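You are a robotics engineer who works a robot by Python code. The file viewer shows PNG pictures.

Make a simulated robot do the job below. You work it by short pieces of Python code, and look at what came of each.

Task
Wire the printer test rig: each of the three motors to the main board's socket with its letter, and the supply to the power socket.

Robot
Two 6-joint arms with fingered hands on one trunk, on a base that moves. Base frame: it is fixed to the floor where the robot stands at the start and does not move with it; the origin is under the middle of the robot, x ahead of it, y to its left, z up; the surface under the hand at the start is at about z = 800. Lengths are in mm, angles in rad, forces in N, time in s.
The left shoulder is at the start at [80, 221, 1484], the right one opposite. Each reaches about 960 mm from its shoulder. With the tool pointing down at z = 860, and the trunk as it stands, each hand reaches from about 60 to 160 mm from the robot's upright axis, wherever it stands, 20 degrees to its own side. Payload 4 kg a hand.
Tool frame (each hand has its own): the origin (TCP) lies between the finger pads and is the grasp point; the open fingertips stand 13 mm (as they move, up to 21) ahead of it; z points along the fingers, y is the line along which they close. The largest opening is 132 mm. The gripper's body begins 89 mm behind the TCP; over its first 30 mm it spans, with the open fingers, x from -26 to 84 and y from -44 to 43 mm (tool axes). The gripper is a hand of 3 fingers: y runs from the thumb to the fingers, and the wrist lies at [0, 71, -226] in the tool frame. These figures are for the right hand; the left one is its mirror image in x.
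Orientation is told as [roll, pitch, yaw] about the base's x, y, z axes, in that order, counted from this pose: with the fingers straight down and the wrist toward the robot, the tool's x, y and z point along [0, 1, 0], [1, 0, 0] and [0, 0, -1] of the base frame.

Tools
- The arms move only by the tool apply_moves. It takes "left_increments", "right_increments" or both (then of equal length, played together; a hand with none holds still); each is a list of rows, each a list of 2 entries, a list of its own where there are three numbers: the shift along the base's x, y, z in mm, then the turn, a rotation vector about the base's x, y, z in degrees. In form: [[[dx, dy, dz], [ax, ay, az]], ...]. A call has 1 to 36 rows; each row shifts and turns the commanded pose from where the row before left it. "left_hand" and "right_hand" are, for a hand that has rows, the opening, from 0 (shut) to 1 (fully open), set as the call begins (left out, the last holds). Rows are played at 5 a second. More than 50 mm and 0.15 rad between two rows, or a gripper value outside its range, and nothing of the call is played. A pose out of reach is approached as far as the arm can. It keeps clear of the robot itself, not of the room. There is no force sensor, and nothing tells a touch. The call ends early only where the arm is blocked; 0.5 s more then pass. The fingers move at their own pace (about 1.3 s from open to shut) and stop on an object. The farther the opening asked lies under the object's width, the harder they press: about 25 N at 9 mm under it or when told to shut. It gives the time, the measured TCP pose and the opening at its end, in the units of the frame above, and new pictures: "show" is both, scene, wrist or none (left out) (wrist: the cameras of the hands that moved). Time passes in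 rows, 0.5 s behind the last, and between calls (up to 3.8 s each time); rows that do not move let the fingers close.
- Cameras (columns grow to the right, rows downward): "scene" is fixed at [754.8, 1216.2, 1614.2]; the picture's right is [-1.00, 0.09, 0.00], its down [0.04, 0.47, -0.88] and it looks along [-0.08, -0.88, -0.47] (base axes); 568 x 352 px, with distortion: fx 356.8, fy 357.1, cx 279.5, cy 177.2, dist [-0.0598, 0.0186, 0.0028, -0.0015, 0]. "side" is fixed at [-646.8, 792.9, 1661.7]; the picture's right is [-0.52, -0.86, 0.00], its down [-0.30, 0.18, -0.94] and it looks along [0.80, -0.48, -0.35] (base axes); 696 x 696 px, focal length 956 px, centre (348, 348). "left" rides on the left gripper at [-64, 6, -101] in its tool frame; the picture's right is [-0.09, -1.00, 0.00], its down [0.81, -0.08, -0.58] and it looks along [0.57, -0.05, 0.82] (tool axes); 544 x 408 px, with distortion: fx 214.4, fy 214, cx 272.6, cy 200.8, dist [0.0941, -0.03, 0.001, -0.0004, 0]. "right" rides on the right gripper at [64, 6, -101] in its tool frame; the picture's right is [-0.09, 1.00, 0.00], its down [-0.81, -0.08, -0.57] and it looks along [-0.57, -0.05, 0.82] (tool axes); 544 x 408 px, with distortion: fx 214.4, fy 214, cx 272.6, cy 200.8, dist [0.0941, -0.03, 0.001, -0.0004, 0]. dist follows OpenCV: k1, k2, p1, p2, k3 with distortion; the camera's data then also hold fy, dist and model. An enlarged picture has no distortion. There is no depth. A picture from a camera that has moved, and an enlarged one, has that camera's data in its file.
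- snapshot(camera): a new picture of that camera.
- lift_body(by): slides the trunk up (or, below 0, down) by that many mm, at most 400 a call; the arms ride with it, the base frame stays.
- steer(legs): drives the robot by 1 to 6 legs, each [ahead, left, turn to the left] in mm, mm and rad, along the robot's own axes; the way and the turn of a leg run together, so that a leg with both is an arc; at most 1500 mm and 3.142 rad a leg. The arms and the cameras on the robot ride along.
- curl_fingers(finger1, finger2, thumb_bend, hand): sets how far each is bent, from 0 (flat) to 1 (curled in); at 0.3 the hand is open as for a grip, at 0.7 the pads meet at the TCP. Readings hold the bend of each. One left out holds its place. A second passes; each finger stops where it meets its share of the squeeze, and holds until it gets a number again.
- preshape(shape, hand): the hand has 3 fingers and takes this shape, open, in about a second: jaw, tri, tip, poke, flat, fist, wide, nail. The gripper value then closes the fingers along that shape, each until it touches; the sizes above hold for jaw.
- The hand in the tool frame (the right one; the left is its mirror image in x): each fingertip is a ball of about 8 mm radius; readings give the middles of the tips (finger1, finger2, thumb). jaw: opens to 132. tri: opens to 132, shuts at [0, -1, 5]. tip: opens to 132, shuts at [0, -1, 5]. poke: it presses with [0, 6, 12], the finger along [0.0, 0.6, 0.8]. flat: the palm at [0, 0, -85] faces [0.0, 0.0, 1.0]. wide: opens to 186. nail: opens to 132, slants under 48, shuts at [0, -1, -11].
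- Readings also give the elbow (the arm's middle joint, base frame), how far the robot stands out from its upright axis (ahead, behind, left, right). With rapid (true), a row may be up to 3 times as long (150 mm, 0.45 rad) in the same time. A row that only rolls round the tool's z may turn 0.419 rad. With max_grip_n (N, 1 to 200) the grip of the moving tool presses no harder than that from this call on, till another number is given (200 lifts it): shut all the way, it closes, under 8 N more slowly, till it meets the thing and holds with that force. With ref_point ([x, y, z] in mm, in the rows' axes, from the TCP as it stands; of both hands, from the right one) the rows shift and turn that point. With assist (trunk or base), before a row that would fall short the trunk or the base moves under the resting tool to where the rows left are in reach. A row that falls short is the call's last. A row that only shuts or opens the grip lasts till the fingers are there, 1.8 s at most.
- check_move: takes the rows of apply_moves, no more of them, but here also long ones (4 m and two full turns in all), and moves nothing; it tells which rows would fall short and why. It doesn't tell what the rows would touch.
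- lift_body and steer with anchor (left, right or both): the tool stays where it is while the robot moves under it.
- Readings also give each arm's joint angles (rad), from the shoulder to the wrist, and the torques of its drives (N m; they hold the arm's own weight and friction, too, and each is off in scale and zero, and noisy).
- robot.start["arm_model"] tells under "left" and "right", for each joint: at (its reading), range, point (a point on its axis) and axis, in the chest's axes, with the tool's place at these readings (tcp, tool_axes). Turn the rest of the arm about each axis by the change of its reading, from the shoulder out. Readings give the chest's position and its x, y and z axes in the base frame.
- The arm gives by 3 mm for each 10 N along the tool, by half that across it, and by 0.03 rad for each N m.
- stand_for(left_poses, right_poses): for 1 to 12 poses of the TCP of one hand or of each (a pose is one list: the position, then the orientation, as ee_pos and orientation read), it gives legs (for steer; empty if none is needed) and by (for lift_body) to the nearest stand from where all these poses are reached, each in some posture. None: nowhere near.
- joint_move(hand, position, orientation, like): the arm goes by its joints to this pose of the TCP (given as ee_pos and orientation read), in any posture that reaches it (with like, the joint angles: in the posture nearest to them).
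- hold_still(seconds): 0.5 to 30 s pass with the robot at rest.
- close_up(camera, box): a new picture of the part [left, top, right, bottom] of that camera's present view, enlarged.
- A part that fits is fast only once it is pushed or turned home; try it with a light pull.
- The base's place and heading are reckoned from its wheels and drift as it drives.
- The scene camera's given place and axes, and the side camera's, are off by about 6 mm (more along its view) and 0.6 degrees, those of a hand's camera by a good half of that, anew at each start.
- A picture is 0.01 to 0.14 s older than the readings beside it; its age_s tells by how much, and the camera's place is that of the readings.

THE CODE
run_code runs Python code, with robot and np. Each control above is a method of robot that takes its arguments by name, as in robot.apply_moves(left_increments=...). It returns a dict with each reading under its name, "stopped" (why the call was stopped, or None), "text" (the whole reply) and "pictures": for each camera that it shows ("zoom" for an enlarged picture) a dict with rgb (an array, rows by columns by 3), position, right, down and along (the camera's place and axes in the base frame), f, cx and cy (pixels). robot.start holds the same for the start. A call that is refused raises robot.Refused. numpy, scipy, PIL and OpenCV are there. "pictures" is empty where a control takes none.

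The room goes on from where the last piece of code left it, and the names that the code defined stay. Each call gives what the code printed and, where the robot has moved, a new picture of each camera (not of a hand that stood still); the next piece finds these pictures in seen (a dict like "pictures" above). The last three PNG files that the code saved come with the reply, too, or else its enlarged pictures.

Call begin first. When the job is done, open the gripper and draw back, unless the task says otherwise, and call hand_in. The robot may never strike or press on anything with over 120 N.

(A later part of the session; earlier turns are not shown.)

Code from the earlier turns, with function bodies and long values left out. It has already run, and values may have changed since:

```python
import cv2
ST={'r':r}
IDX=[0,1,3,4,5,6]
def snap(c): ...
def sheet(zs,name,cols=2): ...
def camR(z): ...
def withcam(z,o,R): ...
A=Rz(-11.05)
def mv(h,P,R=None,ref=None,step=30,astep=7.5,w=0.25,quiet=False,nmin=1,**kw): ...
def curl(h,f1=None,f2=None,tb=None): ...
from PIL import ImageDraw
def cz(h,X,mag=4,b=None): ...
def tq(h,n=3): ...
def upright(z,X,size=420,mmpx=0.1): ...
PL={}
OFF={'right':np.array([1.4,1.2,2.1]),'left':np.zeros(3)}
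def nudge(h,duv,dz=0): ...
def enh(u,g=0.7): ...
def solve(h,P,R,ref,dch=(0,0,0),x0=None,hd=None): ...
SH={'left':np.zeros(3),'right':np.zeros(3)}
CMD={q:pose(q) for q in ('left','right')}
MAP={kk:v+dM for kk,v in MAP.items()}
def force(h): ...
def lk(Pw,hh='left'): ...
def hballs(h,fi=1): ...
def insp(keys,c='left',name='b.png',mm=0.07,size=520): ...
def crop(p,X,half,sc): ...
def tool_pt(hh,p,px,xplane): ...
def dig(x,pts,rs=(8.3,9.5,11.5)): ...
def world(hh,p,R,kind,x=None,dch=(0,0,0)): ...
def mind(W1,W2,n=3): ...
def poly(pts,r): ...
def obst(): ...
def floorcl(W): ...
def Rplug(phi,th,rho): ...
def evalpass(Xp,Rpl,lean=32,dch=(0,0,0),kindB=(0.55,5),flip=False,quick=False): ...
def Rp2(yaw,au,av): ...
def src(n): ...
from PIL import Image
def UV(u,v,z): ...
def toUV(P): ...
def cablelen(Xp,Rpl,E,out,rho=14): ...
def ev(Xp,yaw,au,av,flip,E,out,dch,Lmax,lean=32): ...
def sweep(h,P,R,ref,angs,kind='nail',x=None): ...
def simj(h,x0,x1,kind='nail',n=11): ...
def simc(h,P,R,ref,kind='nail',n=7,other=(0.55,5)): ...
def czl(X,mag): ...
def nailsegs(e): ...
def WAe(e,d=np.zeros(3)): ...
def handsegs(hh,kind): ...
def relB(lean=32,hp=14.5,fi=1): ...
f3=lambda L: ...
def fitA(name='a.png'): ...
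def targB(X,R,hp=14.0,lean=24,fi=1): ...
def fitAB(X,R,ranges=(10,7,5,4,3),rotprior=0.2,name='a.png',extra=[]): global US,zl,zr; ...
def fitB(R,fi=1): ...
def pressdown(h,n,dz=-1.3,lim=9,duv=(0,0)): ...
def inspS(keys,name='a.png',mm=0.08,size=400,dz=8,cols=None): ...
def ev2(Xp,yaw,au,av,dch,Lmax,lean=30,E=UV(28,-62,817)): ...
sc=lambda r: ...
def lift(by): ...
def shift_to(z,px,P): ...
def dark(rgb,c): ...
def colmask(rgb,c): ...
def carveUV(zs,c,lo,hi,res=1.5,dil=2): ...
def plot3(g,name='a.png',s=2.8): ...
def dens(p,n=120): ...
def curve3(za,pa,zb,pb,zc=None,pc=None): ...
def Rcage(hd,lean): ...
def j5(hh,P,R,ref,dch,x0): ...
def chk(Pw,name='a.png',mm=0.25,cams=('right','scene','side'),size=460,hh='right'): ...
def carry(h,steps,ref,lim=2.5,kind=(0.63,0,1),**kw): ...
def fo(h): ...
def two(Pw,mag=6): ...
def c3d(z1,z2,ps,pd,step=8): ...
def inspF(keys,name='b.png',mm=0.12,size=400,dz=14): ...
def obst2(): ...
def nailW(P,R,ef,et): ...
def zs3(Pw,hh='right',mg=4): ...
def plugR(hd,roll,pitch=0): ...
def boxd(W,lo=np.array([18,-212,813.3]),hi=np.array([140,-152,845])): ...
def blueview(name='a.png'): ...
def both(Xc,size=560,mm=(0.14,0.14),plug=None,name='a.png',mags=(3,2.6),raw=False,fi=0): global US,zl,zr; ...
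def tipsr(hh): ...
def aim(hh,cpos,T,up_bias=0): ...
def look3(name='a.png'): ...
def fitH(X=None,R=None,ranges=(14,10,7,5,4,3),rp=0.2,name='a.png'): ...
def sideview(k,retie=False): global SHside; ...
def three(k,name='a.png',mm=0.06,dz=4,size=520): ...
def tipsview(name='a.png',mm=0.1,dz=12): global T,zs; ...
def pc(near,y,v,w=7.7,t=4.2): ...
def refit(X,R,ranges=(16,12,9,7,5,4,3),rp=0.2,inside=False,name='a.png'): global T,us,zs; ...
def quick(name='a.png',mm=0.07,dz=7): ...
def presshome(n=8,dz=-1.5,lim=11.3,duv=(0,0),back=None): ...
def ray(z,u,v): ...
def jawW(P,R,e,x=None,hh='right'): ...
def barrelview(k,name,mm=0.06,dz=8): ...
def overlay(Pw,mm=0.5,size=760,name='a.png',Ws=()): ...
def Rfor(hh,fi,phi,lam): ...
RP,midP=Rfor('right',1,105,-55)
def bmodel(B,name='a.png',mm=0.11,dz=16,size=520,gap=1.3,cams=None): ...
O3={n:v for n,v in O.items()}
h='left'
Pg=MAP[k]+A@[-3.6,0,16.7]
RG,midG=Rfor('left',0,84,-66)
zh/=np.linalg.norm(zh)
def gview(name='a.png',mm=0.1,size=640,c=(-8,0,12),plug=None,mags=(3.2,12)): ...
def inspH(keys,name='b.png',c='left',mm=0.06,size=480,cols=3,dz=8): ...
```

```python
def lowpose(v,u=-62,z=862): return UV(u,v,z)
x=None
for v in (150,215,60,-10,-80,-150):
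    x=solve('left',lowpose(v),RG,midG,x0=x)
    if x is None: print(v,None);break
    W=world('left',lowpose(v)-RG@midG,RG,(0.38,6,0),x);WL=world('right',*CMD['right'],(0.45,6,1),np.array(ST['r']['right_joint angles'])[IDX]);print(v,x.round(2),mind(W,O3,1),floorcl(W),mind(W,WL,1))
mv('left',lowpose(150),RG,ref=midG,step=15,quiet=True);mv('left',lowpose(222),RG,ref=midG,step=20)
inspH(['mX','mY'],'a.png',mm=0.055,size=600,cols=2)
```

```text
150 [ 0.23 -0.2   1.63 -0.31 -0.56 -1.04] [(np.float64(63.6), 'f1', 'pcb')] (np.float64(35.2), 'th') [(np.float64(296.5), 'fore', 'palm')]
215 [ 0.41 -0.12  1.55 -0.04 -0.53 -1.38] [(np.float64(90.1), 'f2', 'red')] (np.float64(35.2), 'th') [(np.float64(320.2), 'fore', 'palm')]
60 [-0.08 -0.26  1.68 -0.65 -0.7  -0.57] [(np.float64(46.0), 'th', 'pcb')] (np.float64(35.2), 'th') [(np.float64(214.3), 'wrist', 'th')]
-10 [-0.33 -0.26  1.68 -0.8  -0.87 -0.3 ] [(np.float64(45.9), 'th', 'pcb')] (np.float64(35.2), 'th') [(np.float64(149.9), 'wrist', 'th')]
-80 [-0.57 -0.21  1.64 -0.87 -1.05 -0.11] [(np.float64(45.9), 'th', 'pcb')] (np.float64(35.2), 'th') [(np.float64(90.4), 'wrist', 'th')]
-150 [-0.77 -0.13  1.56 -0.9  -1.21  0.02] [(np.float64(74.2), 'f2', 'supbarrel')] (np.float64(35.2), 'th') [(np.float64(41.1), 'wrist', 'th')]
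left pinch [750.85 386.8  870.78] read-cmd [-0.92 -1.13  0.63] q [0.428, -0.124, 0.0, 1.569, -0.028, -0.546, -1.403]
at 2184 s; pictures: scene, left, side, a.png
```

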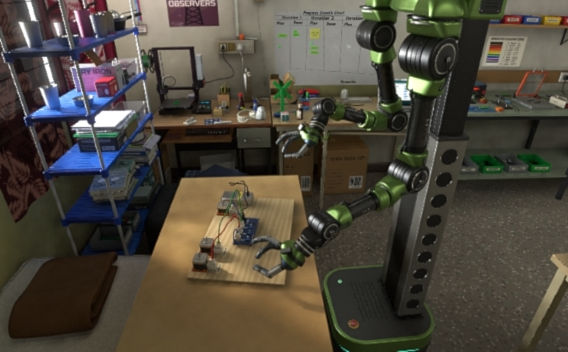

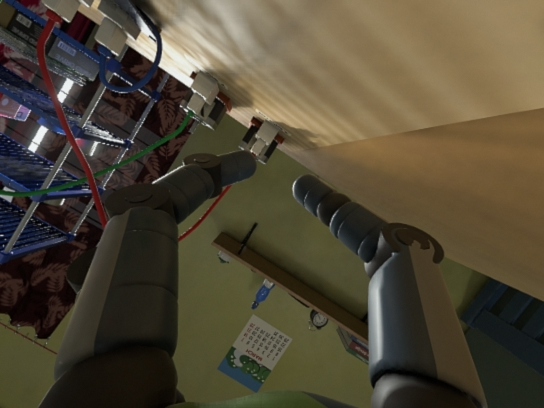

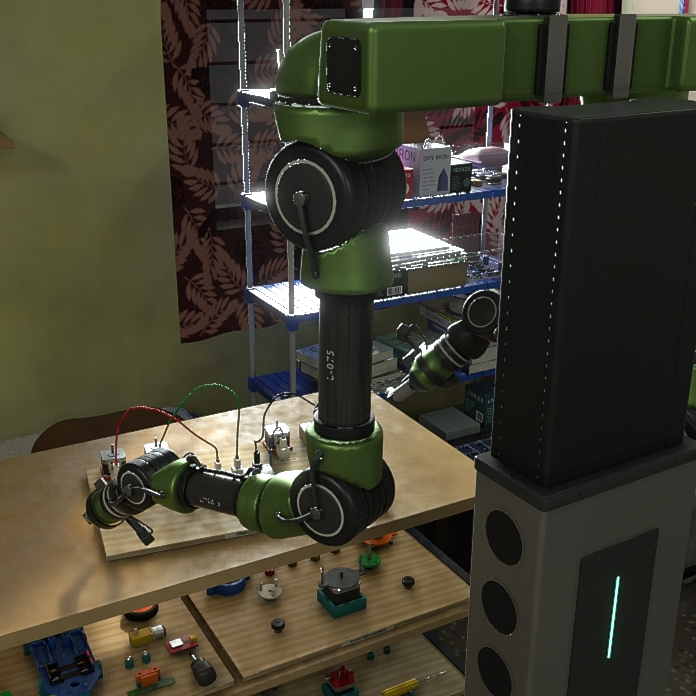

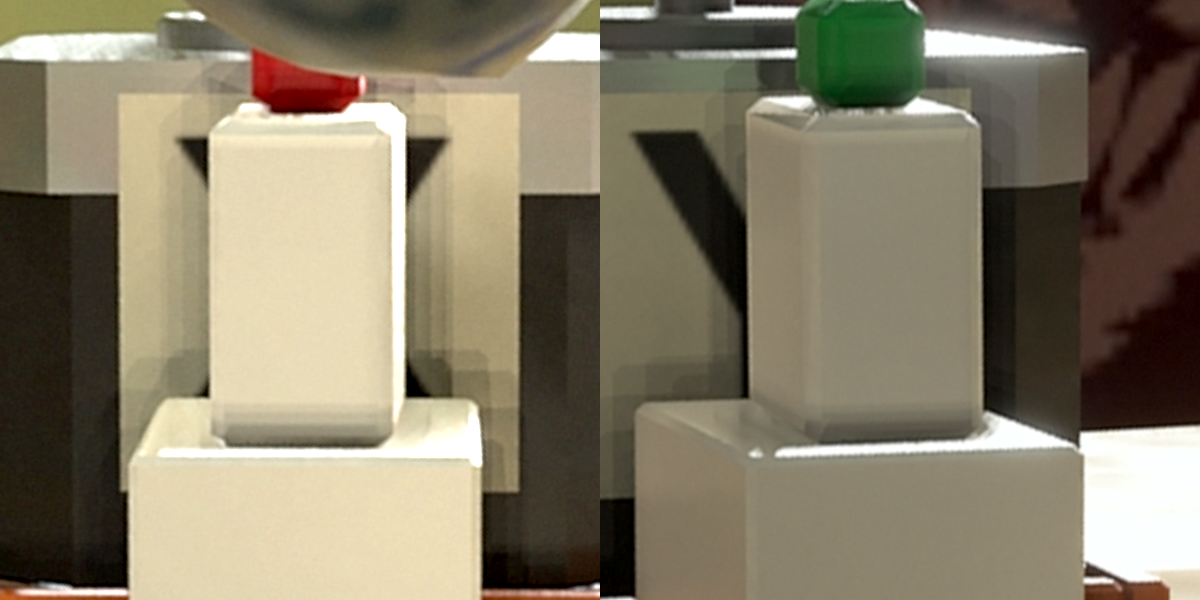

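```python
h='right';P1=UV(-130,-450,1080)
print(simc('right',P1,RP,midP,(0.45,6,1),4,(0.38,6,0)))
mv('right',P1,RP,ref=midP,step=30)
h='left'
mv('left',lowpose(45,z=858),RG,ref=midG,step=20)
inspH(['bZ','bX','bY','bP'],'a.png',mm=0.055,size=560,cols=2)
```

```text
0.33 [ 0.09 -0.5   2.46  0.63 -1.51  0.71] rig 231.7 ('th', 'supbarrel') other 322.7 ('upper', 'upper') floor 209.0 th
0.67 [ 0.43 -0.48  2.52  0.76 -1.77  0.52] rig 284.1 ('th', 'supbarrel') other 282.1 ('upper', 'upper') floor 232.3 th
1.0 None
False
  resync right [ 29.55  97.31 -36.89] [0.03 0.1  0.22]
right pinch [ 582.77 -159.72 1050.76] read-cmd [ 29.55  97.31 -36.89] q [0.243, -0.508, 0.0, 2.492, 0.7, -1.62, 0.609]
left pinch [716.89 213.33 866.64] read-cmd [ 0.48 -0.48  0.03] q [-0.148, -0.271, 0.0, 1.681, -0.721, -0.738, -0.463]
at 2187 s; pictures: scene, right, left, side, a.png
```

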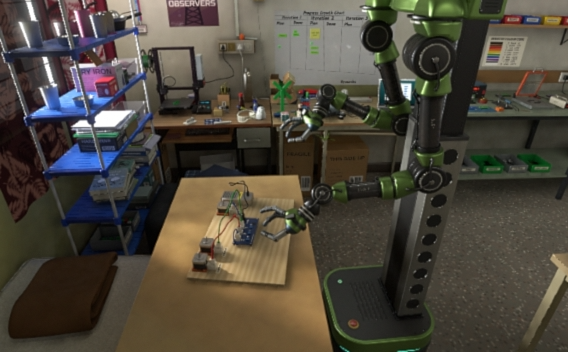

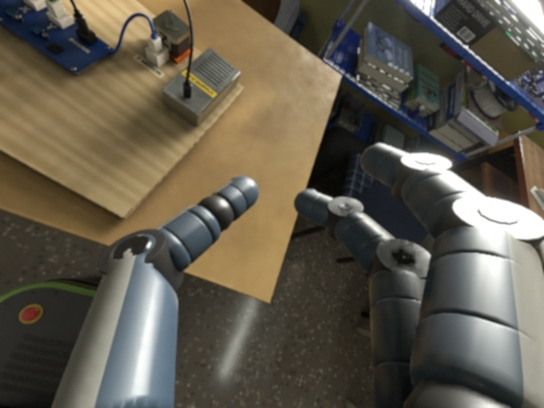

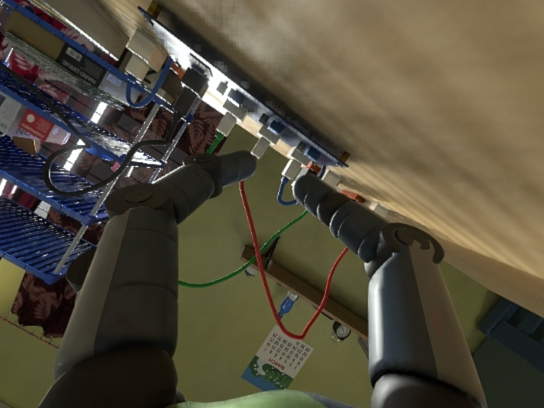

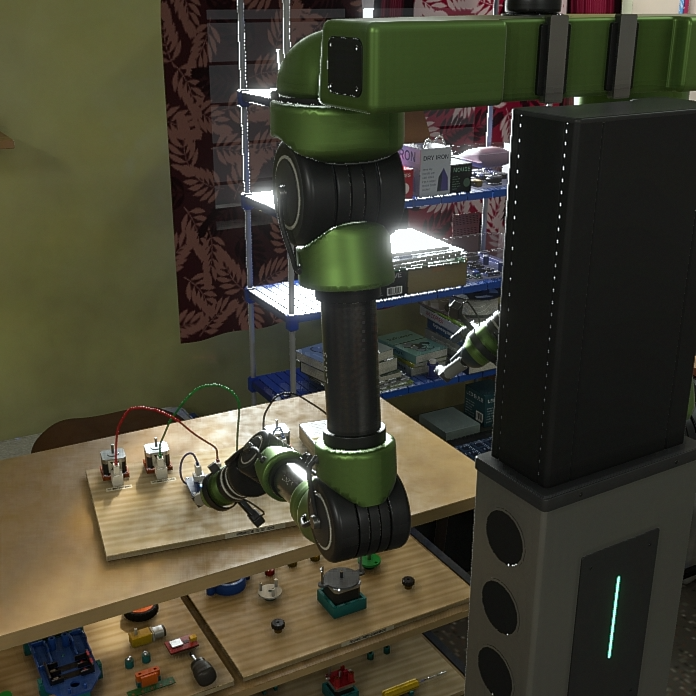

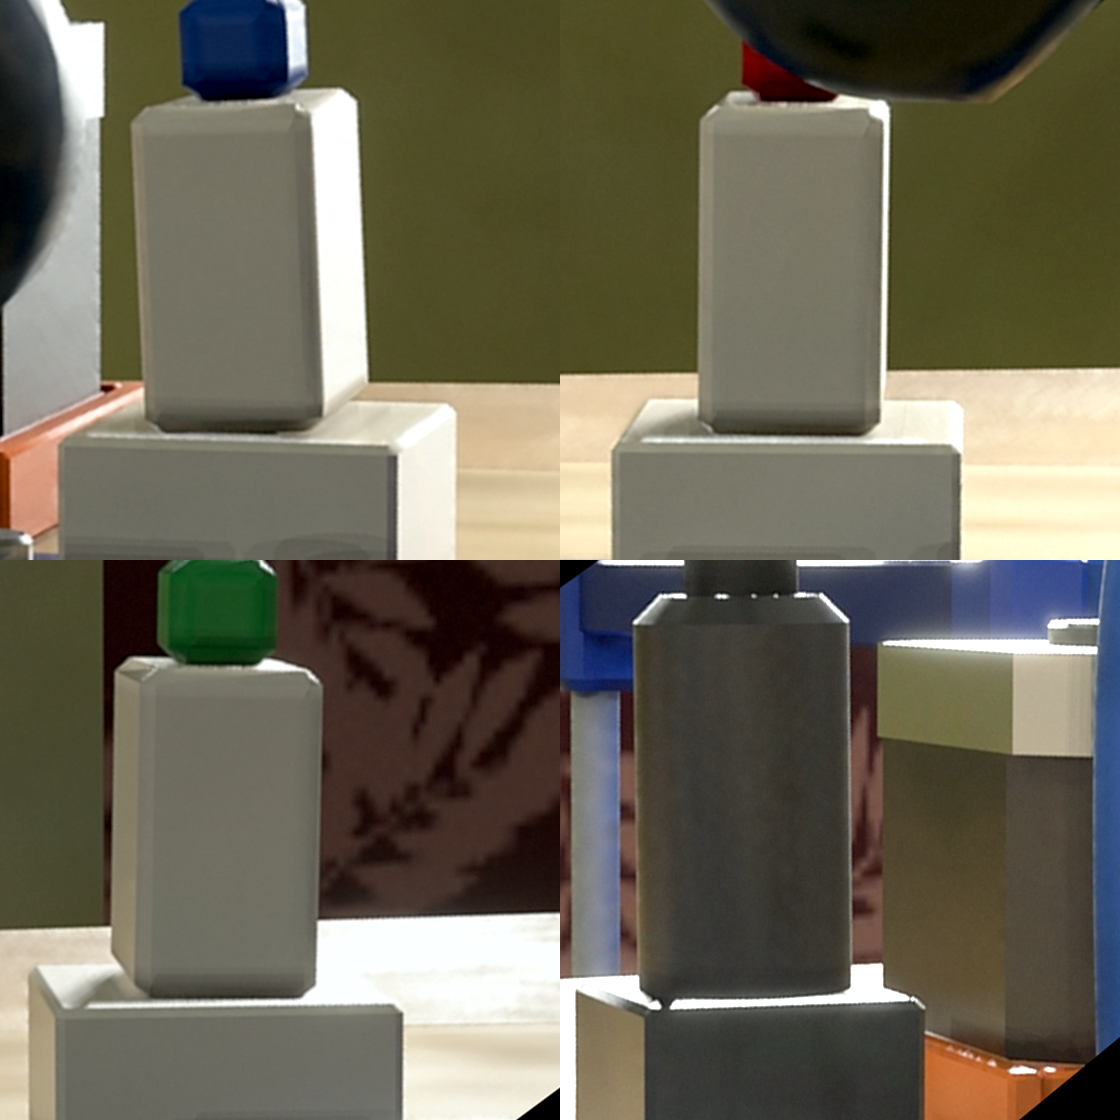

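```python
print(simc('left',lowpose(-125,z=864),RG,midG,(0.38,6,0),5,(0.45,6,1)))
mv('left',lowpose(-125,z=864),RG,ref=midG,step=20)
inspH(['mZ','sup'],'a.png',mm=0.06,size=600,cols=2)
```

```text
0.25 [-0.29 -0.26  1.67 -0.79 -0.83 -0.33] rig 52.6 ('f2', 'black') other 246.0 ('wrist', 'th') floor 32.7 th
0.5 [-0.44 -0.24  1.66 -0.84 -0.95 -0.21] rig 62.0 ('f2', 'black') other 206.1 ('wrist', 'th') floor 34.2 th
0.75 [-0.58 -0.21  1.64 -0.87 -1.06 -0.11] rig 76.1 ('th', 'black') other 167.1 ('wrist', 'th') floor 35.7 th
1.0 [-0.71 -0.16  1.6  -0.89 -1.16 -0.03] rig 76.0 ('f2', 'supbarrel') other 129.5 ('wrist', 'th') floor 37.2 th
True
left pinch [683.39  46.61 872.69] read-cmd [-1.78 -0.2   0.23] q [-0.723, -0.168, 0.0, 1.614, -0.901, -1.18, -0.021]
at 2190 s; pictures: scene, left, side, a.png
```

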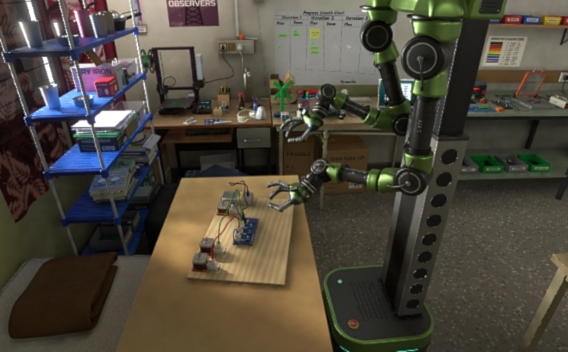

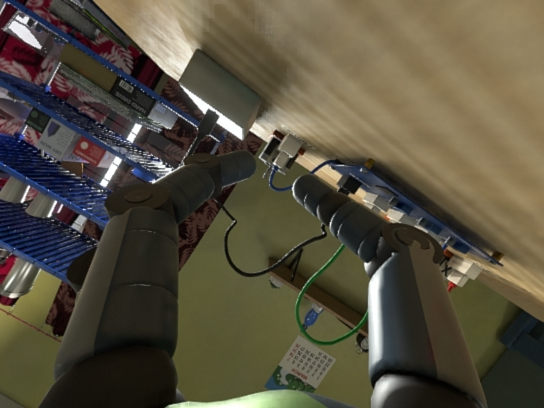

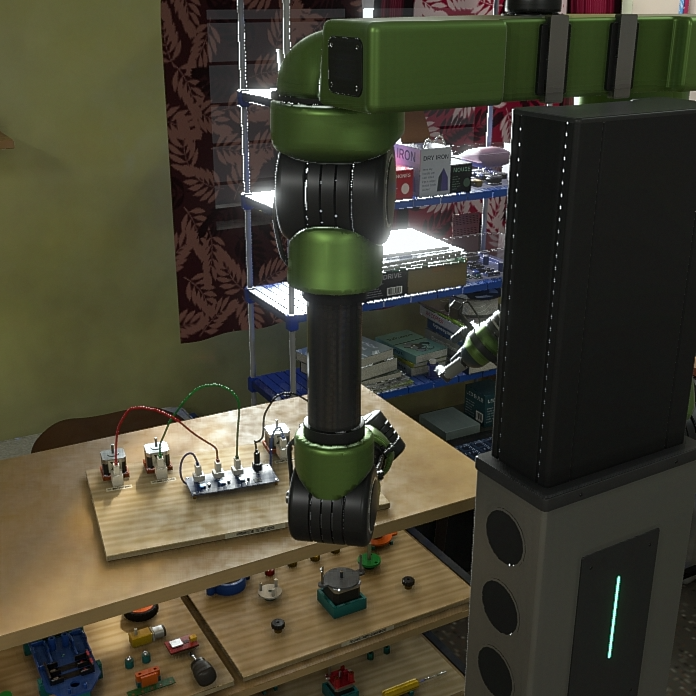

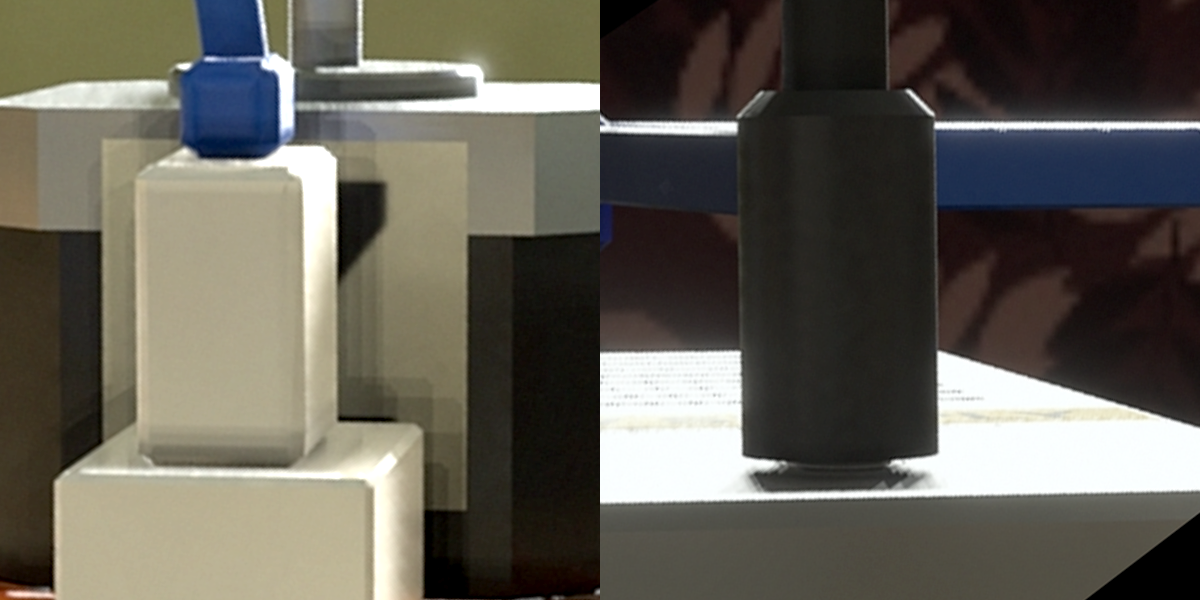

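```python
kk='sup';z=cz('left',MAP[kk]+A@[0,-3,1.5]-SH['left'],14);z=withcam(z,z['position']+SH['left'],camR(z));u=upright(z,MAP[kk]+A@[0,-3,1.5],700,0.025)
rgb=(255*(u['rgb']/255.)**0.55).astype(np.uint8)
SHs=SH['scene'].copy();SH['scene']=np.array([-2.67,12.26,-5.97]);o=barrelview('sup',None,mm=0.05,dz=8);SH['scene']=SHs
Image.fromarray(np.hstack([rgb,cv2.copyMakeBorder(o[0],0,180,0,0,cv2.BORDER_CONSTANT)])).save('a.png');print(toUV(z['position']))
```

```text
[-178.44 -138.28  864.72]
at 2190 s; pictures: a.png
```

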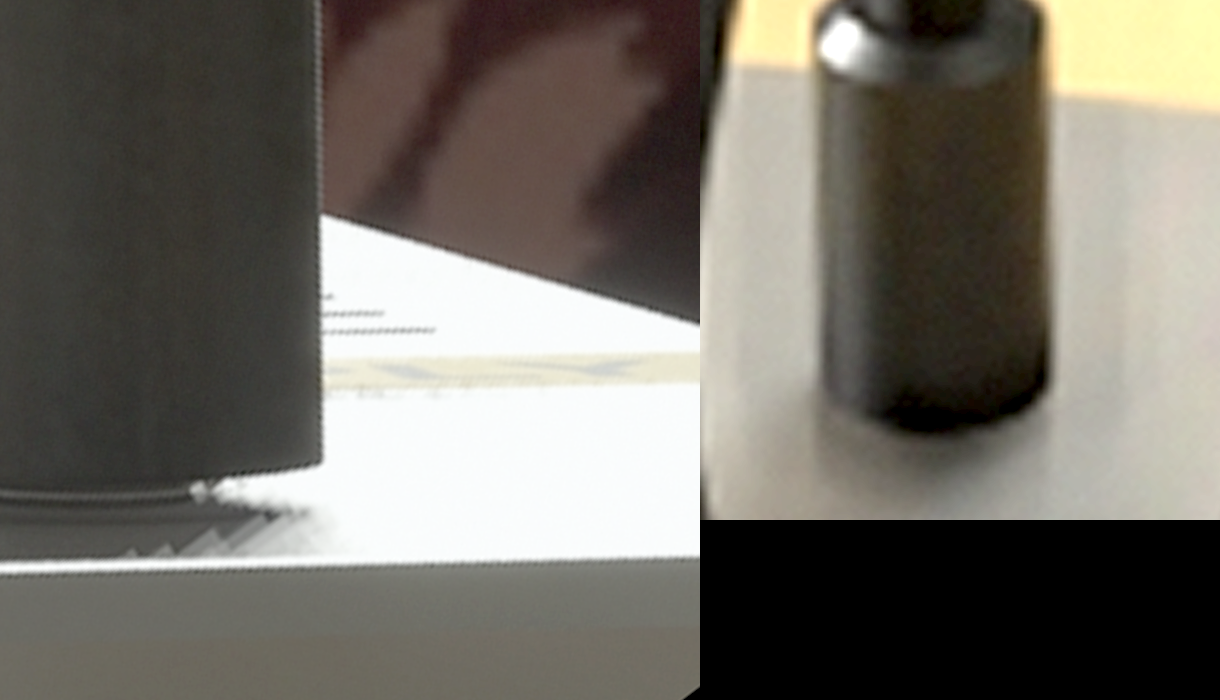

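```python
def lowzoom(kk,dv=0,mm=0.03,size=600,dz=1.5,g=0.55):
    Pq=MAP[kk]+A@[0,dv,dz];z=cz('left',Pq-SH['left'],12);z=withcam(z,z['position']+SH['left'],camR(z));u=upright(z,Pq,size,mm)
    return (255*(u['rgb']/255.)**g).astype(np.uint8)
a_=lowzoom('sup',2.5)
mv('left',lowpose(-20,u=-55,z=854),RG,ref=midG,step=20)
b_=lowzoom('bP',0.5)
Image.fromarray(np.hstack([a_,b_])).save('a.png')
```

```text
left pinch [710.97 148.32 862.66] read-cmd [-0.29  0.04  0.13] q [-0.375, -0.243, 0.0, 1.649, -0.833, -0.888, -0.246]
at 2191 s; pictures: scene, left, side, a.png
```

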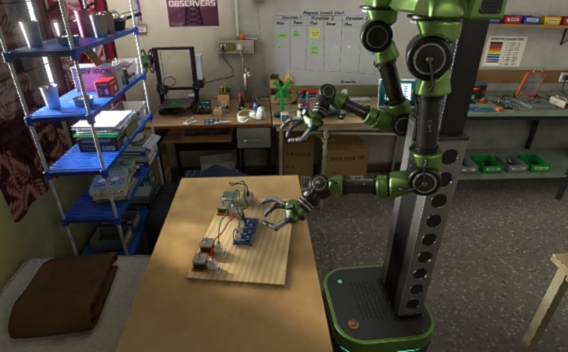

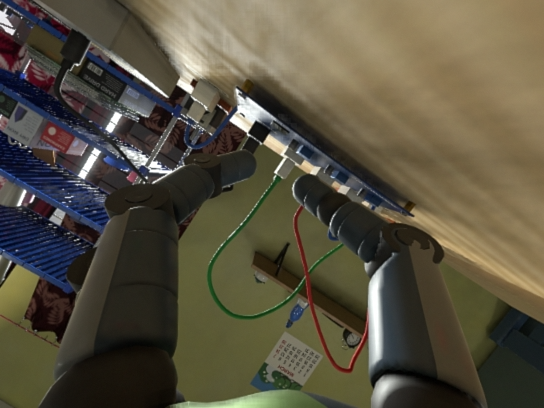

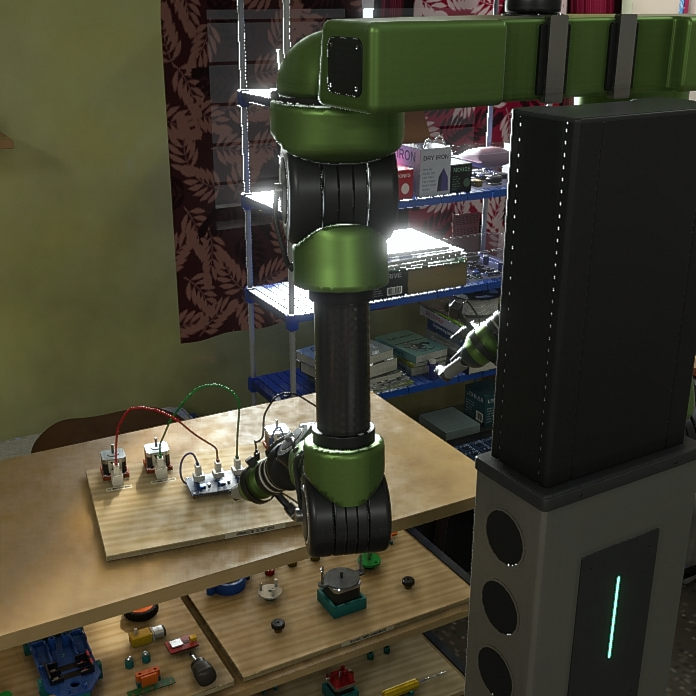

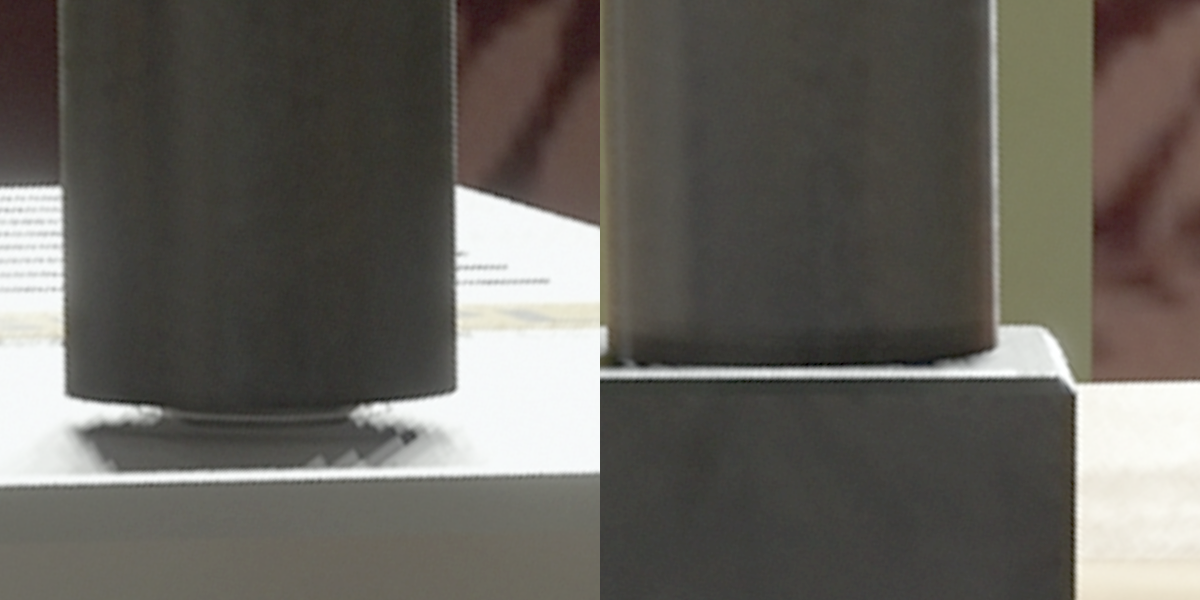

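```python
h='left';k='sup';Bs=MAP['sup']+A@[0.5,-1.5,0];Ps=Bs+[0,0,15.5]
O4=obst2();O4.pop('supbarrel');O4['black']=O4['black'][1:]
WL=world('right',*CMD['right'],(0.45,6,1),np.array(ST['r']['right_joint angles'])[IDX])
for phi in (84,95,105):
  for lam in (-66,-60):
    R_,m_=Rfor('left',0,phi,lam);z_=R_[:,2]*[1,1,0];z_/=np.linalg.norm(z_);x=None
    for back in (90,40,0):
        Pn=Ps-z_*back+[0,0,0.1*back];x=solve('left',Pn,R_,m_,x0=x)
        if x is None: print(phi,lam,back,None);continue
        W=world('left',Pn-R_@m_,R_,(0.38,5,0),x);print(phi,lam,back,x.round(2),[(float(c[0]),)+c[1:] for c in mind(W,O4,2)+mind(W,WL,1)],floorcl(W))
```

```text
84 -66 90 [-0.82 -0.06  1.52 -0.9  -1.26  0.03] [(64.7, 'th', 'sup'), (68.0, 'f1', 'sup'), (80.1, 'wrist', 'th')] (np.float64(43.3), 'th')
84 -66 40 [-0.76  0.06  1.37 -0.9  -1.19  0.01] [(19.6, 'th', 'sup'), (24.0, 'f1', 'sup'), (60.0, 'wrist', 'th')] (np.float64(31.8), 'cam')
84 -66 0 [-0.72  0.17  1.22 -0.91 -1.14  0.02] [(3.1, 'th', 'sup'), (9.5, 'f1', 'sup'), (57.0, 'wrist', 'th')] (np.float64(27.8), 'cam')
84 -60 90 [-0.8  -0.04  1.56 -0.81 -1.34 -0.11] [(65.0, 'th', 'sup'), (67.8, 'f1', 'sup'), (66.0, 'wrist', 'th')] (np.float64(45.3), 'th')
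84 -60 40 [-0.74  0.09  1.4  -0.81 -1.27 -0.12] [(19.9, 'th', 'sup'), (23.9, 'f1', 'sup'), (49.1, 'wrist', 'th')] (np.float64(40.3), 'th')
84 -60 0 [-0.71  0.2   1.24 -0.82 -1.22 -0.12] [(5.0, 'th', 'sup'), (9.5, 'f1', 'sup'), (48.3, 'wrist', 'th')] (np.float64(36.3), 'th')
95 -66 90 [-0.92  0.05  1.4  -0.9  -1.48  0.22] [(66.3, 'f1', 'sup'), (68.4, 'th', 'sup'), (36.8, 'wrist', 'th')] (np.float64(43.3), 'th')
95 -66 40 [-0.84  0.16  1.25 -0.91 -1.39  0.2 ] [(22.3, 'th', 'sup'), (22.4, 'f1', 'sup'), (22.3, 'wrist', 'th')] (np.float64(31.8), 'cam')
95 -66 0 [-0.78  0.26  1.1  -0.92 -1.32  0.2 ] [(4.0, 'th', 'sup'), (9.3, 'f1', 'sup'), (24.5, 'wrist', 'th')] (np.float64(27.8), 'cam')
95 -60 90 [-0.89  0.07  1.44 -0.82 -1.54  0.1 ] [(66.1, 'f1', 'sup'), (68.8, 'th', 'sup'), (19.7, 'wrist', 'th')] (np.float64(45.3), 'th')
95 -60 40 [-0.81  0.18  1.29 -0.83 -1.45  0.08] [(22.3, 'f1', 'sup'), (22.6, 'th', 'sup'), (10.7, 'wrist', 'th')] (np.float64(40.3), 'th')
95 -60 0 [-0.76  0.28  1.14 -0.84 -1.38  0.08] [(5.4, 'th', 'sup'), (9.3, 'f1', 'sup'), (16.4, 'wrist', 'th')] (np.float64(36.3), 'th')
105 -66 90 [-0.98  0.18  1.24 -0.87 -1.64  0.39] [(64.1, 'f1', 'sup'), (69.1, 'th', 'sup'), (6.9, 'wrist', 'th')] (np.float64(36.8), 'cam')
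105 -66 40 [-0.88  0.27  1.1  -0.89 -1.54  0.37] [(21.0, 'f1', 'sup'), (23.7, 'th', 'sup'), (-1.8, 'wrist', 'th')] (np.float64(31.8), 'cam')
105 -66 0 [-0.82  0.36  0.95 -0.91 -1.45  0.37] [(4.4, 'th', 'sup'), (9.4, 'f1', 'sup'), (2.0, 'wrist', 'th')] (np.float64(27.8), 'cam')
105 -60 90 [-0.95  0.19  1.29 -0.8  -1.68  0.28] [(63.9, 'f1', 'sup'), (69.4, 'th', 'sup'), (-15.8, 'wrist', 'th')] (np.float64(45.3), 'th')
105 -60 40 [-0.86  0.28  1.14 -0.81 -1.59  0.25] [(20.9, 'f1', 'sup'), (24.0, 'th', 'sup'), (-18.1, 'wrist', 'th')] (np.float64(40.3), 'th')
105 -60 0 [-0.8   0.37  1.   -0.82 -1.5   0.25] [(5.2, 'th', 'sup'), (9.4, 'f1', 'sup'), (-4.7, 'wrist', 'th')] (np.float64(36.3), 'th')
at 2191 s; pictures: none, as the robot has not moved
```

```python
P1=np.array([660,-260,1090.])
if simc('right',P1,RP,midP,(0.45,6,1),4,(0.38,6,0)): mv('right',P1,RP,ref=midP,step=30)
RS,mS=Rfor('left',0,84,-60);zs_h=RS[:,2]*[1,1,0];zs_h/=np.linalg.norm(zs_h)
Pn=Ps-zs_h*95+[0,0,10]
print(simc('left',Pn,RS,mS,(0.38,6,0),5,(0.45,6,1)))
mv('left',Pn-OFF['left'],RS,ref=mS,step=20,quiet=True)
mv('left',Ps-zs_h*27+[0,0,3]-OFF['left'],RS,ref=mS,step=12)
zs=bmodel(MAP['sup'],mm=0.14,dz=14,gap=0.5)
```

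```text
0.33 [ 0.34 -0.36  2.45  0.74 -1.75  0.62] rig 258.0 ('th', 'supbarrel') other 261.4 ('th', 'wrist') floor 234.4 th
0.67 [ 0.41 -0.23  2.4   0.78 -1.86  0.63] rig 270.4 ('th', 'supbarrel') other 299.6 ('th', 'wrist') floor 250.0 th
1.0 [ 0.47 -0.1   2.34  0.82 -1.93  0.64] rig 287.9 ('th', 'supbarrel') other 311.8 ('upper', 'fore') floor 265.7 th
  resync right [-82.51  94.36 -47.69] [0.02 0.15 0.2 ]
right pinch [ 582.77 -157.92 1049.95] read-cmd [-82.51  94.36 -47.69] q [0.236, -0.51, 0.0, 2.492, 0.696, -1.614, 0.614]
0.25 [-0.5  -0.2   1.64 -0.83 -1.01 -0.2 ] rig 66.6 ('th', 'black') other 183.2 ('wrist', 'th') floor 31.9 th
0.5 [-0.61 -0.16  1.63 -0.83 -1.13 -0.16] rig 75.0 ('th', 'black') other 143.8 ('wrist', 'th') floor 36.6 th
0.75 [-0.71 -0.11  1.61 -0.82 -1.25 -0.13] rig 64.3 ('f2', 'supbarrel') other 104.8 ('wrist', 'th') floor 41.2 th
1.0 [-0.8  -0.05  1.57 -0.81 -1.34 -0.11] rig 70.0 ('th', 'sup') other 66.6 ('wrist', 'th') floor 45.9 th
True
left pinch [745.93 -31.   870.76] read-cmd [ 1.81 -0.83 -0.37] q [-0.747, 0.122, 0.0, 1.351, -0.827, -1.272, -0.103]
tips rel B [array([-24.2, -21.5,  21.2]), array([ -6.4, -47.6,  57.4]), array([-25. ,  17.5,  12.8])]
at 2196 s; pictures: scene, left, side, a.png
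```

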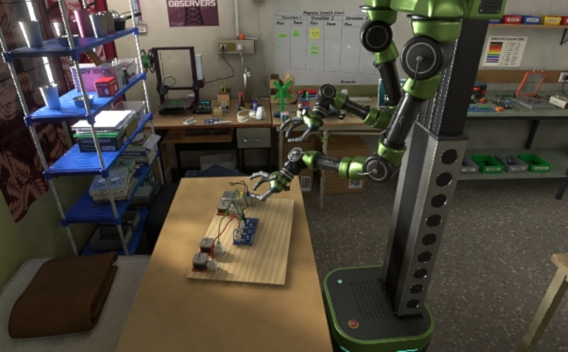

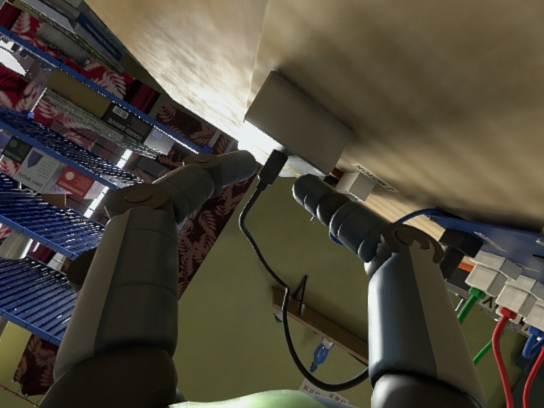

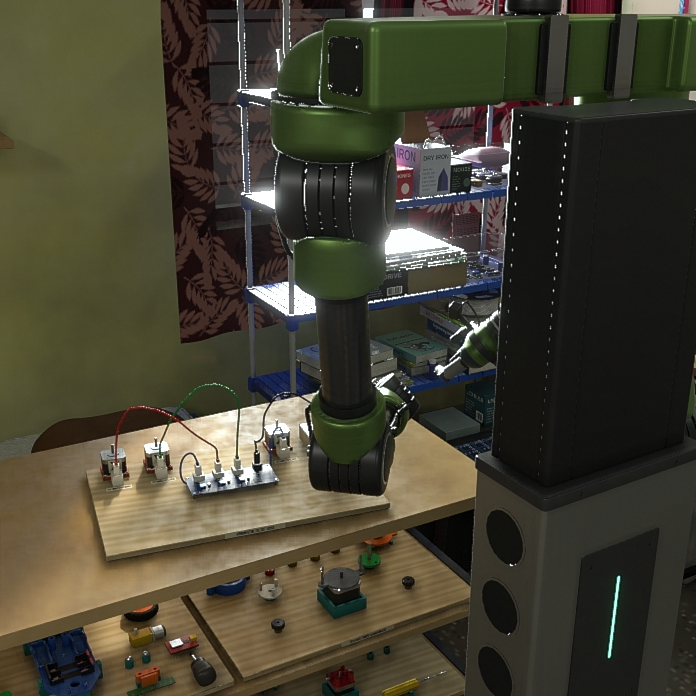

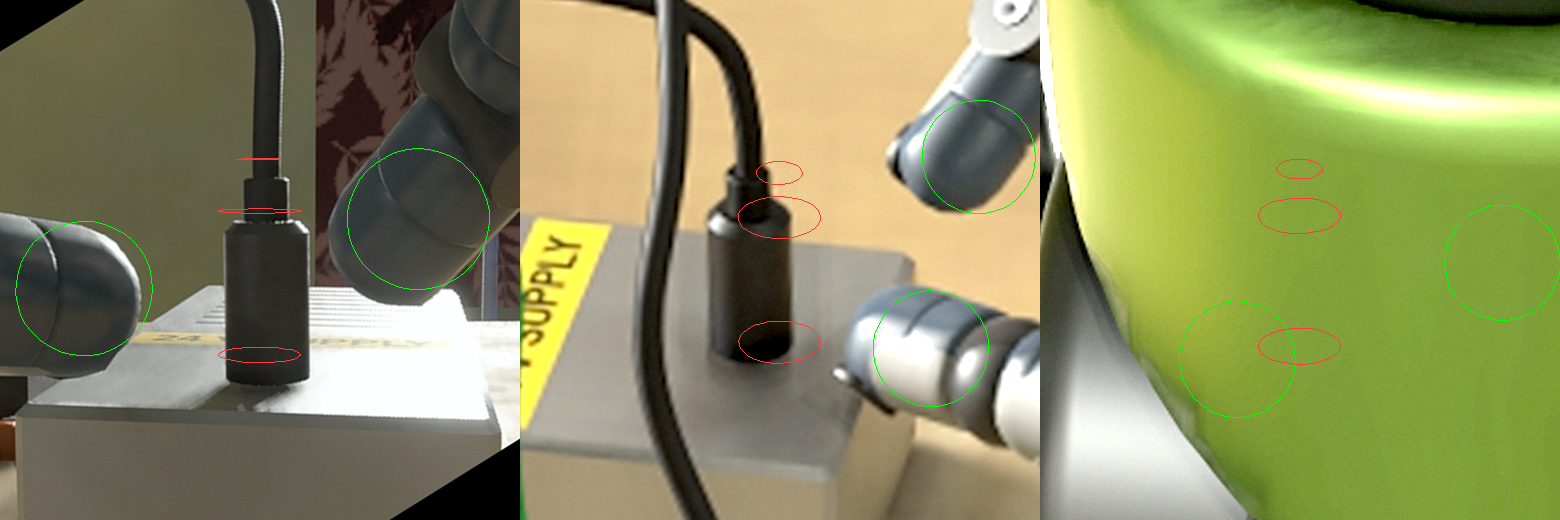

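```python
Be=MAP['sup']+A@[0.6,-2.9,-1.4];mS=np.array([-6,1.4,4.3])
mv('left',Be+[0,0,15.5]-A@[0.8,0,0],RS,ref=mS,step=6,w=0)
curl('left',f1=0.652,tb=0.672)
zs=bmodel(Be,mm=0.09,dz=12,gap=0.5)
```

```text
left pinch [771.3  -36.72 867.29] read-cmd [ 1.09 -0.3   0.58] q [-0.716, 0.19, 0.0, 1.255, -0.831, -1.23, -0.103]
left tips [[-11.8, 15.4, 4.9], [12.2, 61.8, 5.5], [-0.1, -14.6, 4.5]] [0.65, 0.37, 0.66]
tips rel B [array([ -0.2, -15.2,  17.7]), array([ 18.6, -45. ,  56.3]), array([ 1. , 16.7, 12.9])]
at 2198 s; pictures: scene, left, side, a.png
```

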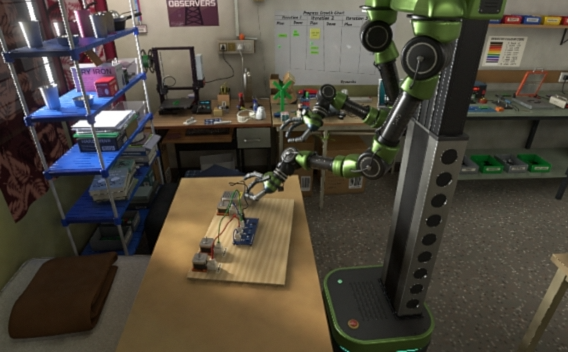

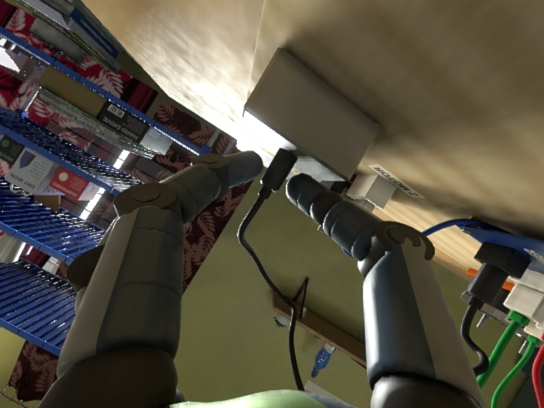

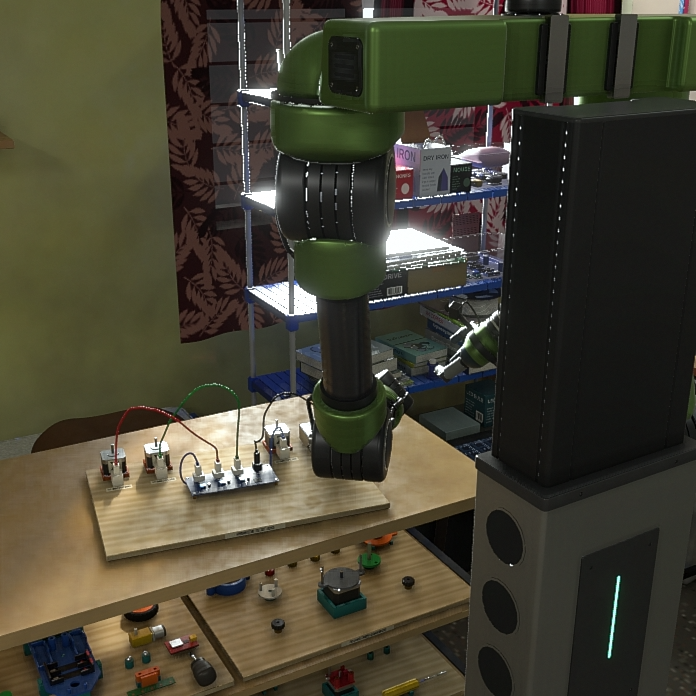

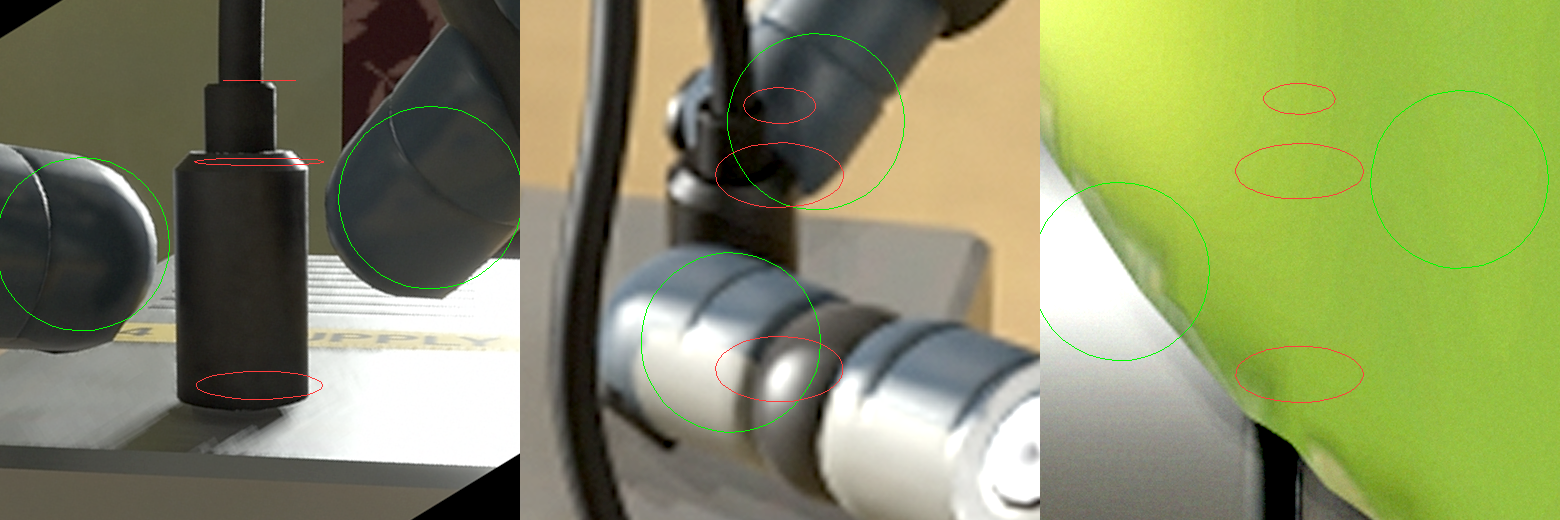

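```python
PL['t0']=tq(h,2)
curl('left',f1=0.745,tb=0.704)
def sview(B,name='a.png',mm=0.07,size=560,dz=12):
    z=cz(h,B+[0,0,dz],4.5);a=upright(z,B+A@[0,1.5,dz-1],size,mm)
    Bq=B+[4.1,0,dz];z=cz('scene',Bq-SH['scene'],20);z=withcam(z,z['position']+SH['scene'],camR(z));b=upright(z,Bq,size,mm)
    ims=[]
    for u in (a,b):
        im=Image.fromarray((255*(u['rgb']/255.)**0.65).astype(np.uint8));d=ImageDraw.Draw(im)
        for xx in (size/2-82,size/2+82): d.line([(xx,0),(xx,size)],fill=(0,255,0))
        ims.append(np.array(im))
    sheet(ims,name,2);print(ST['r'][h+'_fingertips'],ST['r'][h+'_bend'])
sview(Be);print(force(h))
```

```text
left tips [[-11.9, 11.8, 4.2], [12.2, 61.8, 5.5], [0.5, -9.3, 3.1]] [0.69, 0.37, 0.7]
[[-11.9, 11.8, 4.2], [12.2, 61.8, 5.5], [0.5, -9.3, 3.1]] [0.69, 0.37, 0.7]
[ 0.68 -0.69 -2.01]
at 2202 s; pictures: scene, left, side, a.png
```

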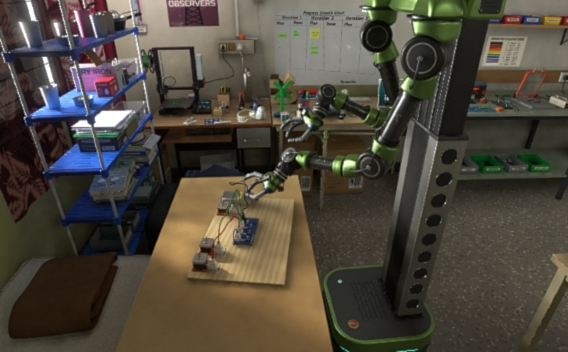

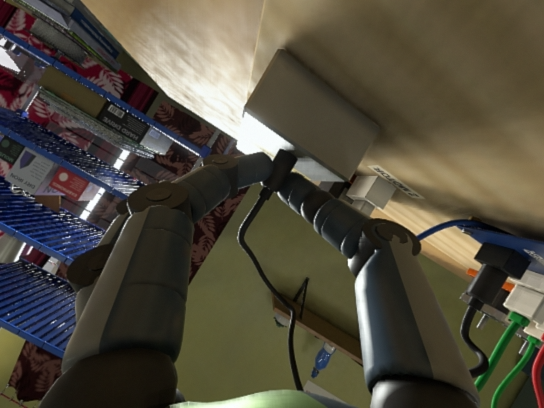

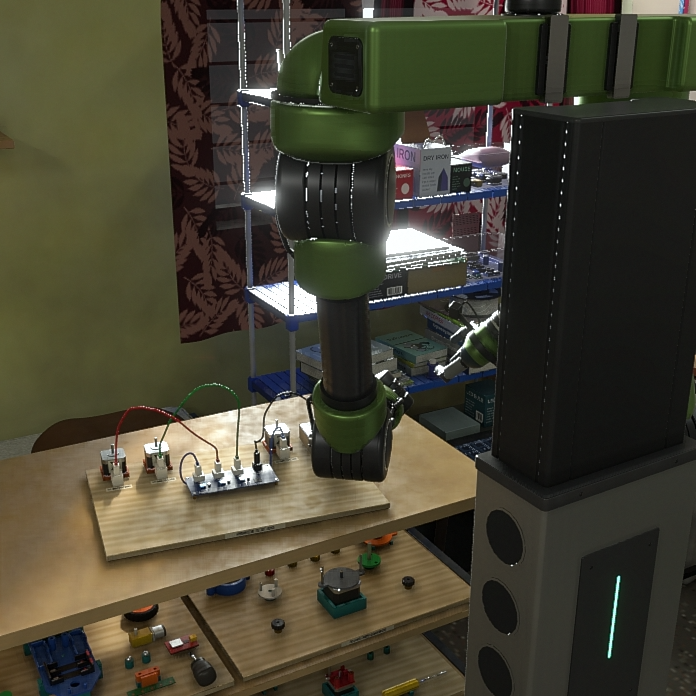

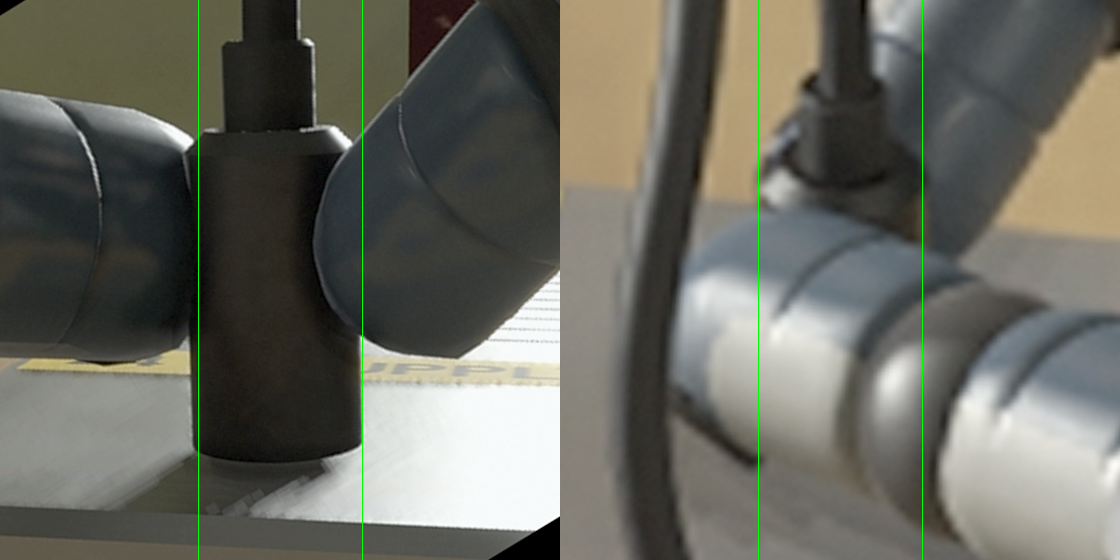

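```python
pressdown(h,5,dz=-1.3,lim=7.5)
sview(Be);print(force(h))
```

```text
nudge (0, 0) -1.3 read-cmd [0.1  0.95 0.71] F [-1.34 -0.96  1.67]
nudge (0, 0) -1.3 read-cmd [1.04 0.42 1.56] F [-0.16 -1.16  3.31]
nudge (0, 0) -1.3 read-cmd [1.11 0.53 2.48] F [-0.51 -1.02  5.25]
nudge (0, 0) -1.3 read-cmd [1.14 0.34 3.19] F [-0.89 -0.6   7.22]
nudge (0, 0) -1.3 read-cmd [-0.37  1.26  3.7 ] F [-0.66 -0.22  8.96]
[[-12.3, 13.7, 4.5], [12.2, 61.8, 5.5], [-0.6, -5.5, 2.9]] [0.67, 0.37, 0.72]
[ 0.87 -0.07  8.43]
at 2206 s; pictures: scene, left, side, a.png
```

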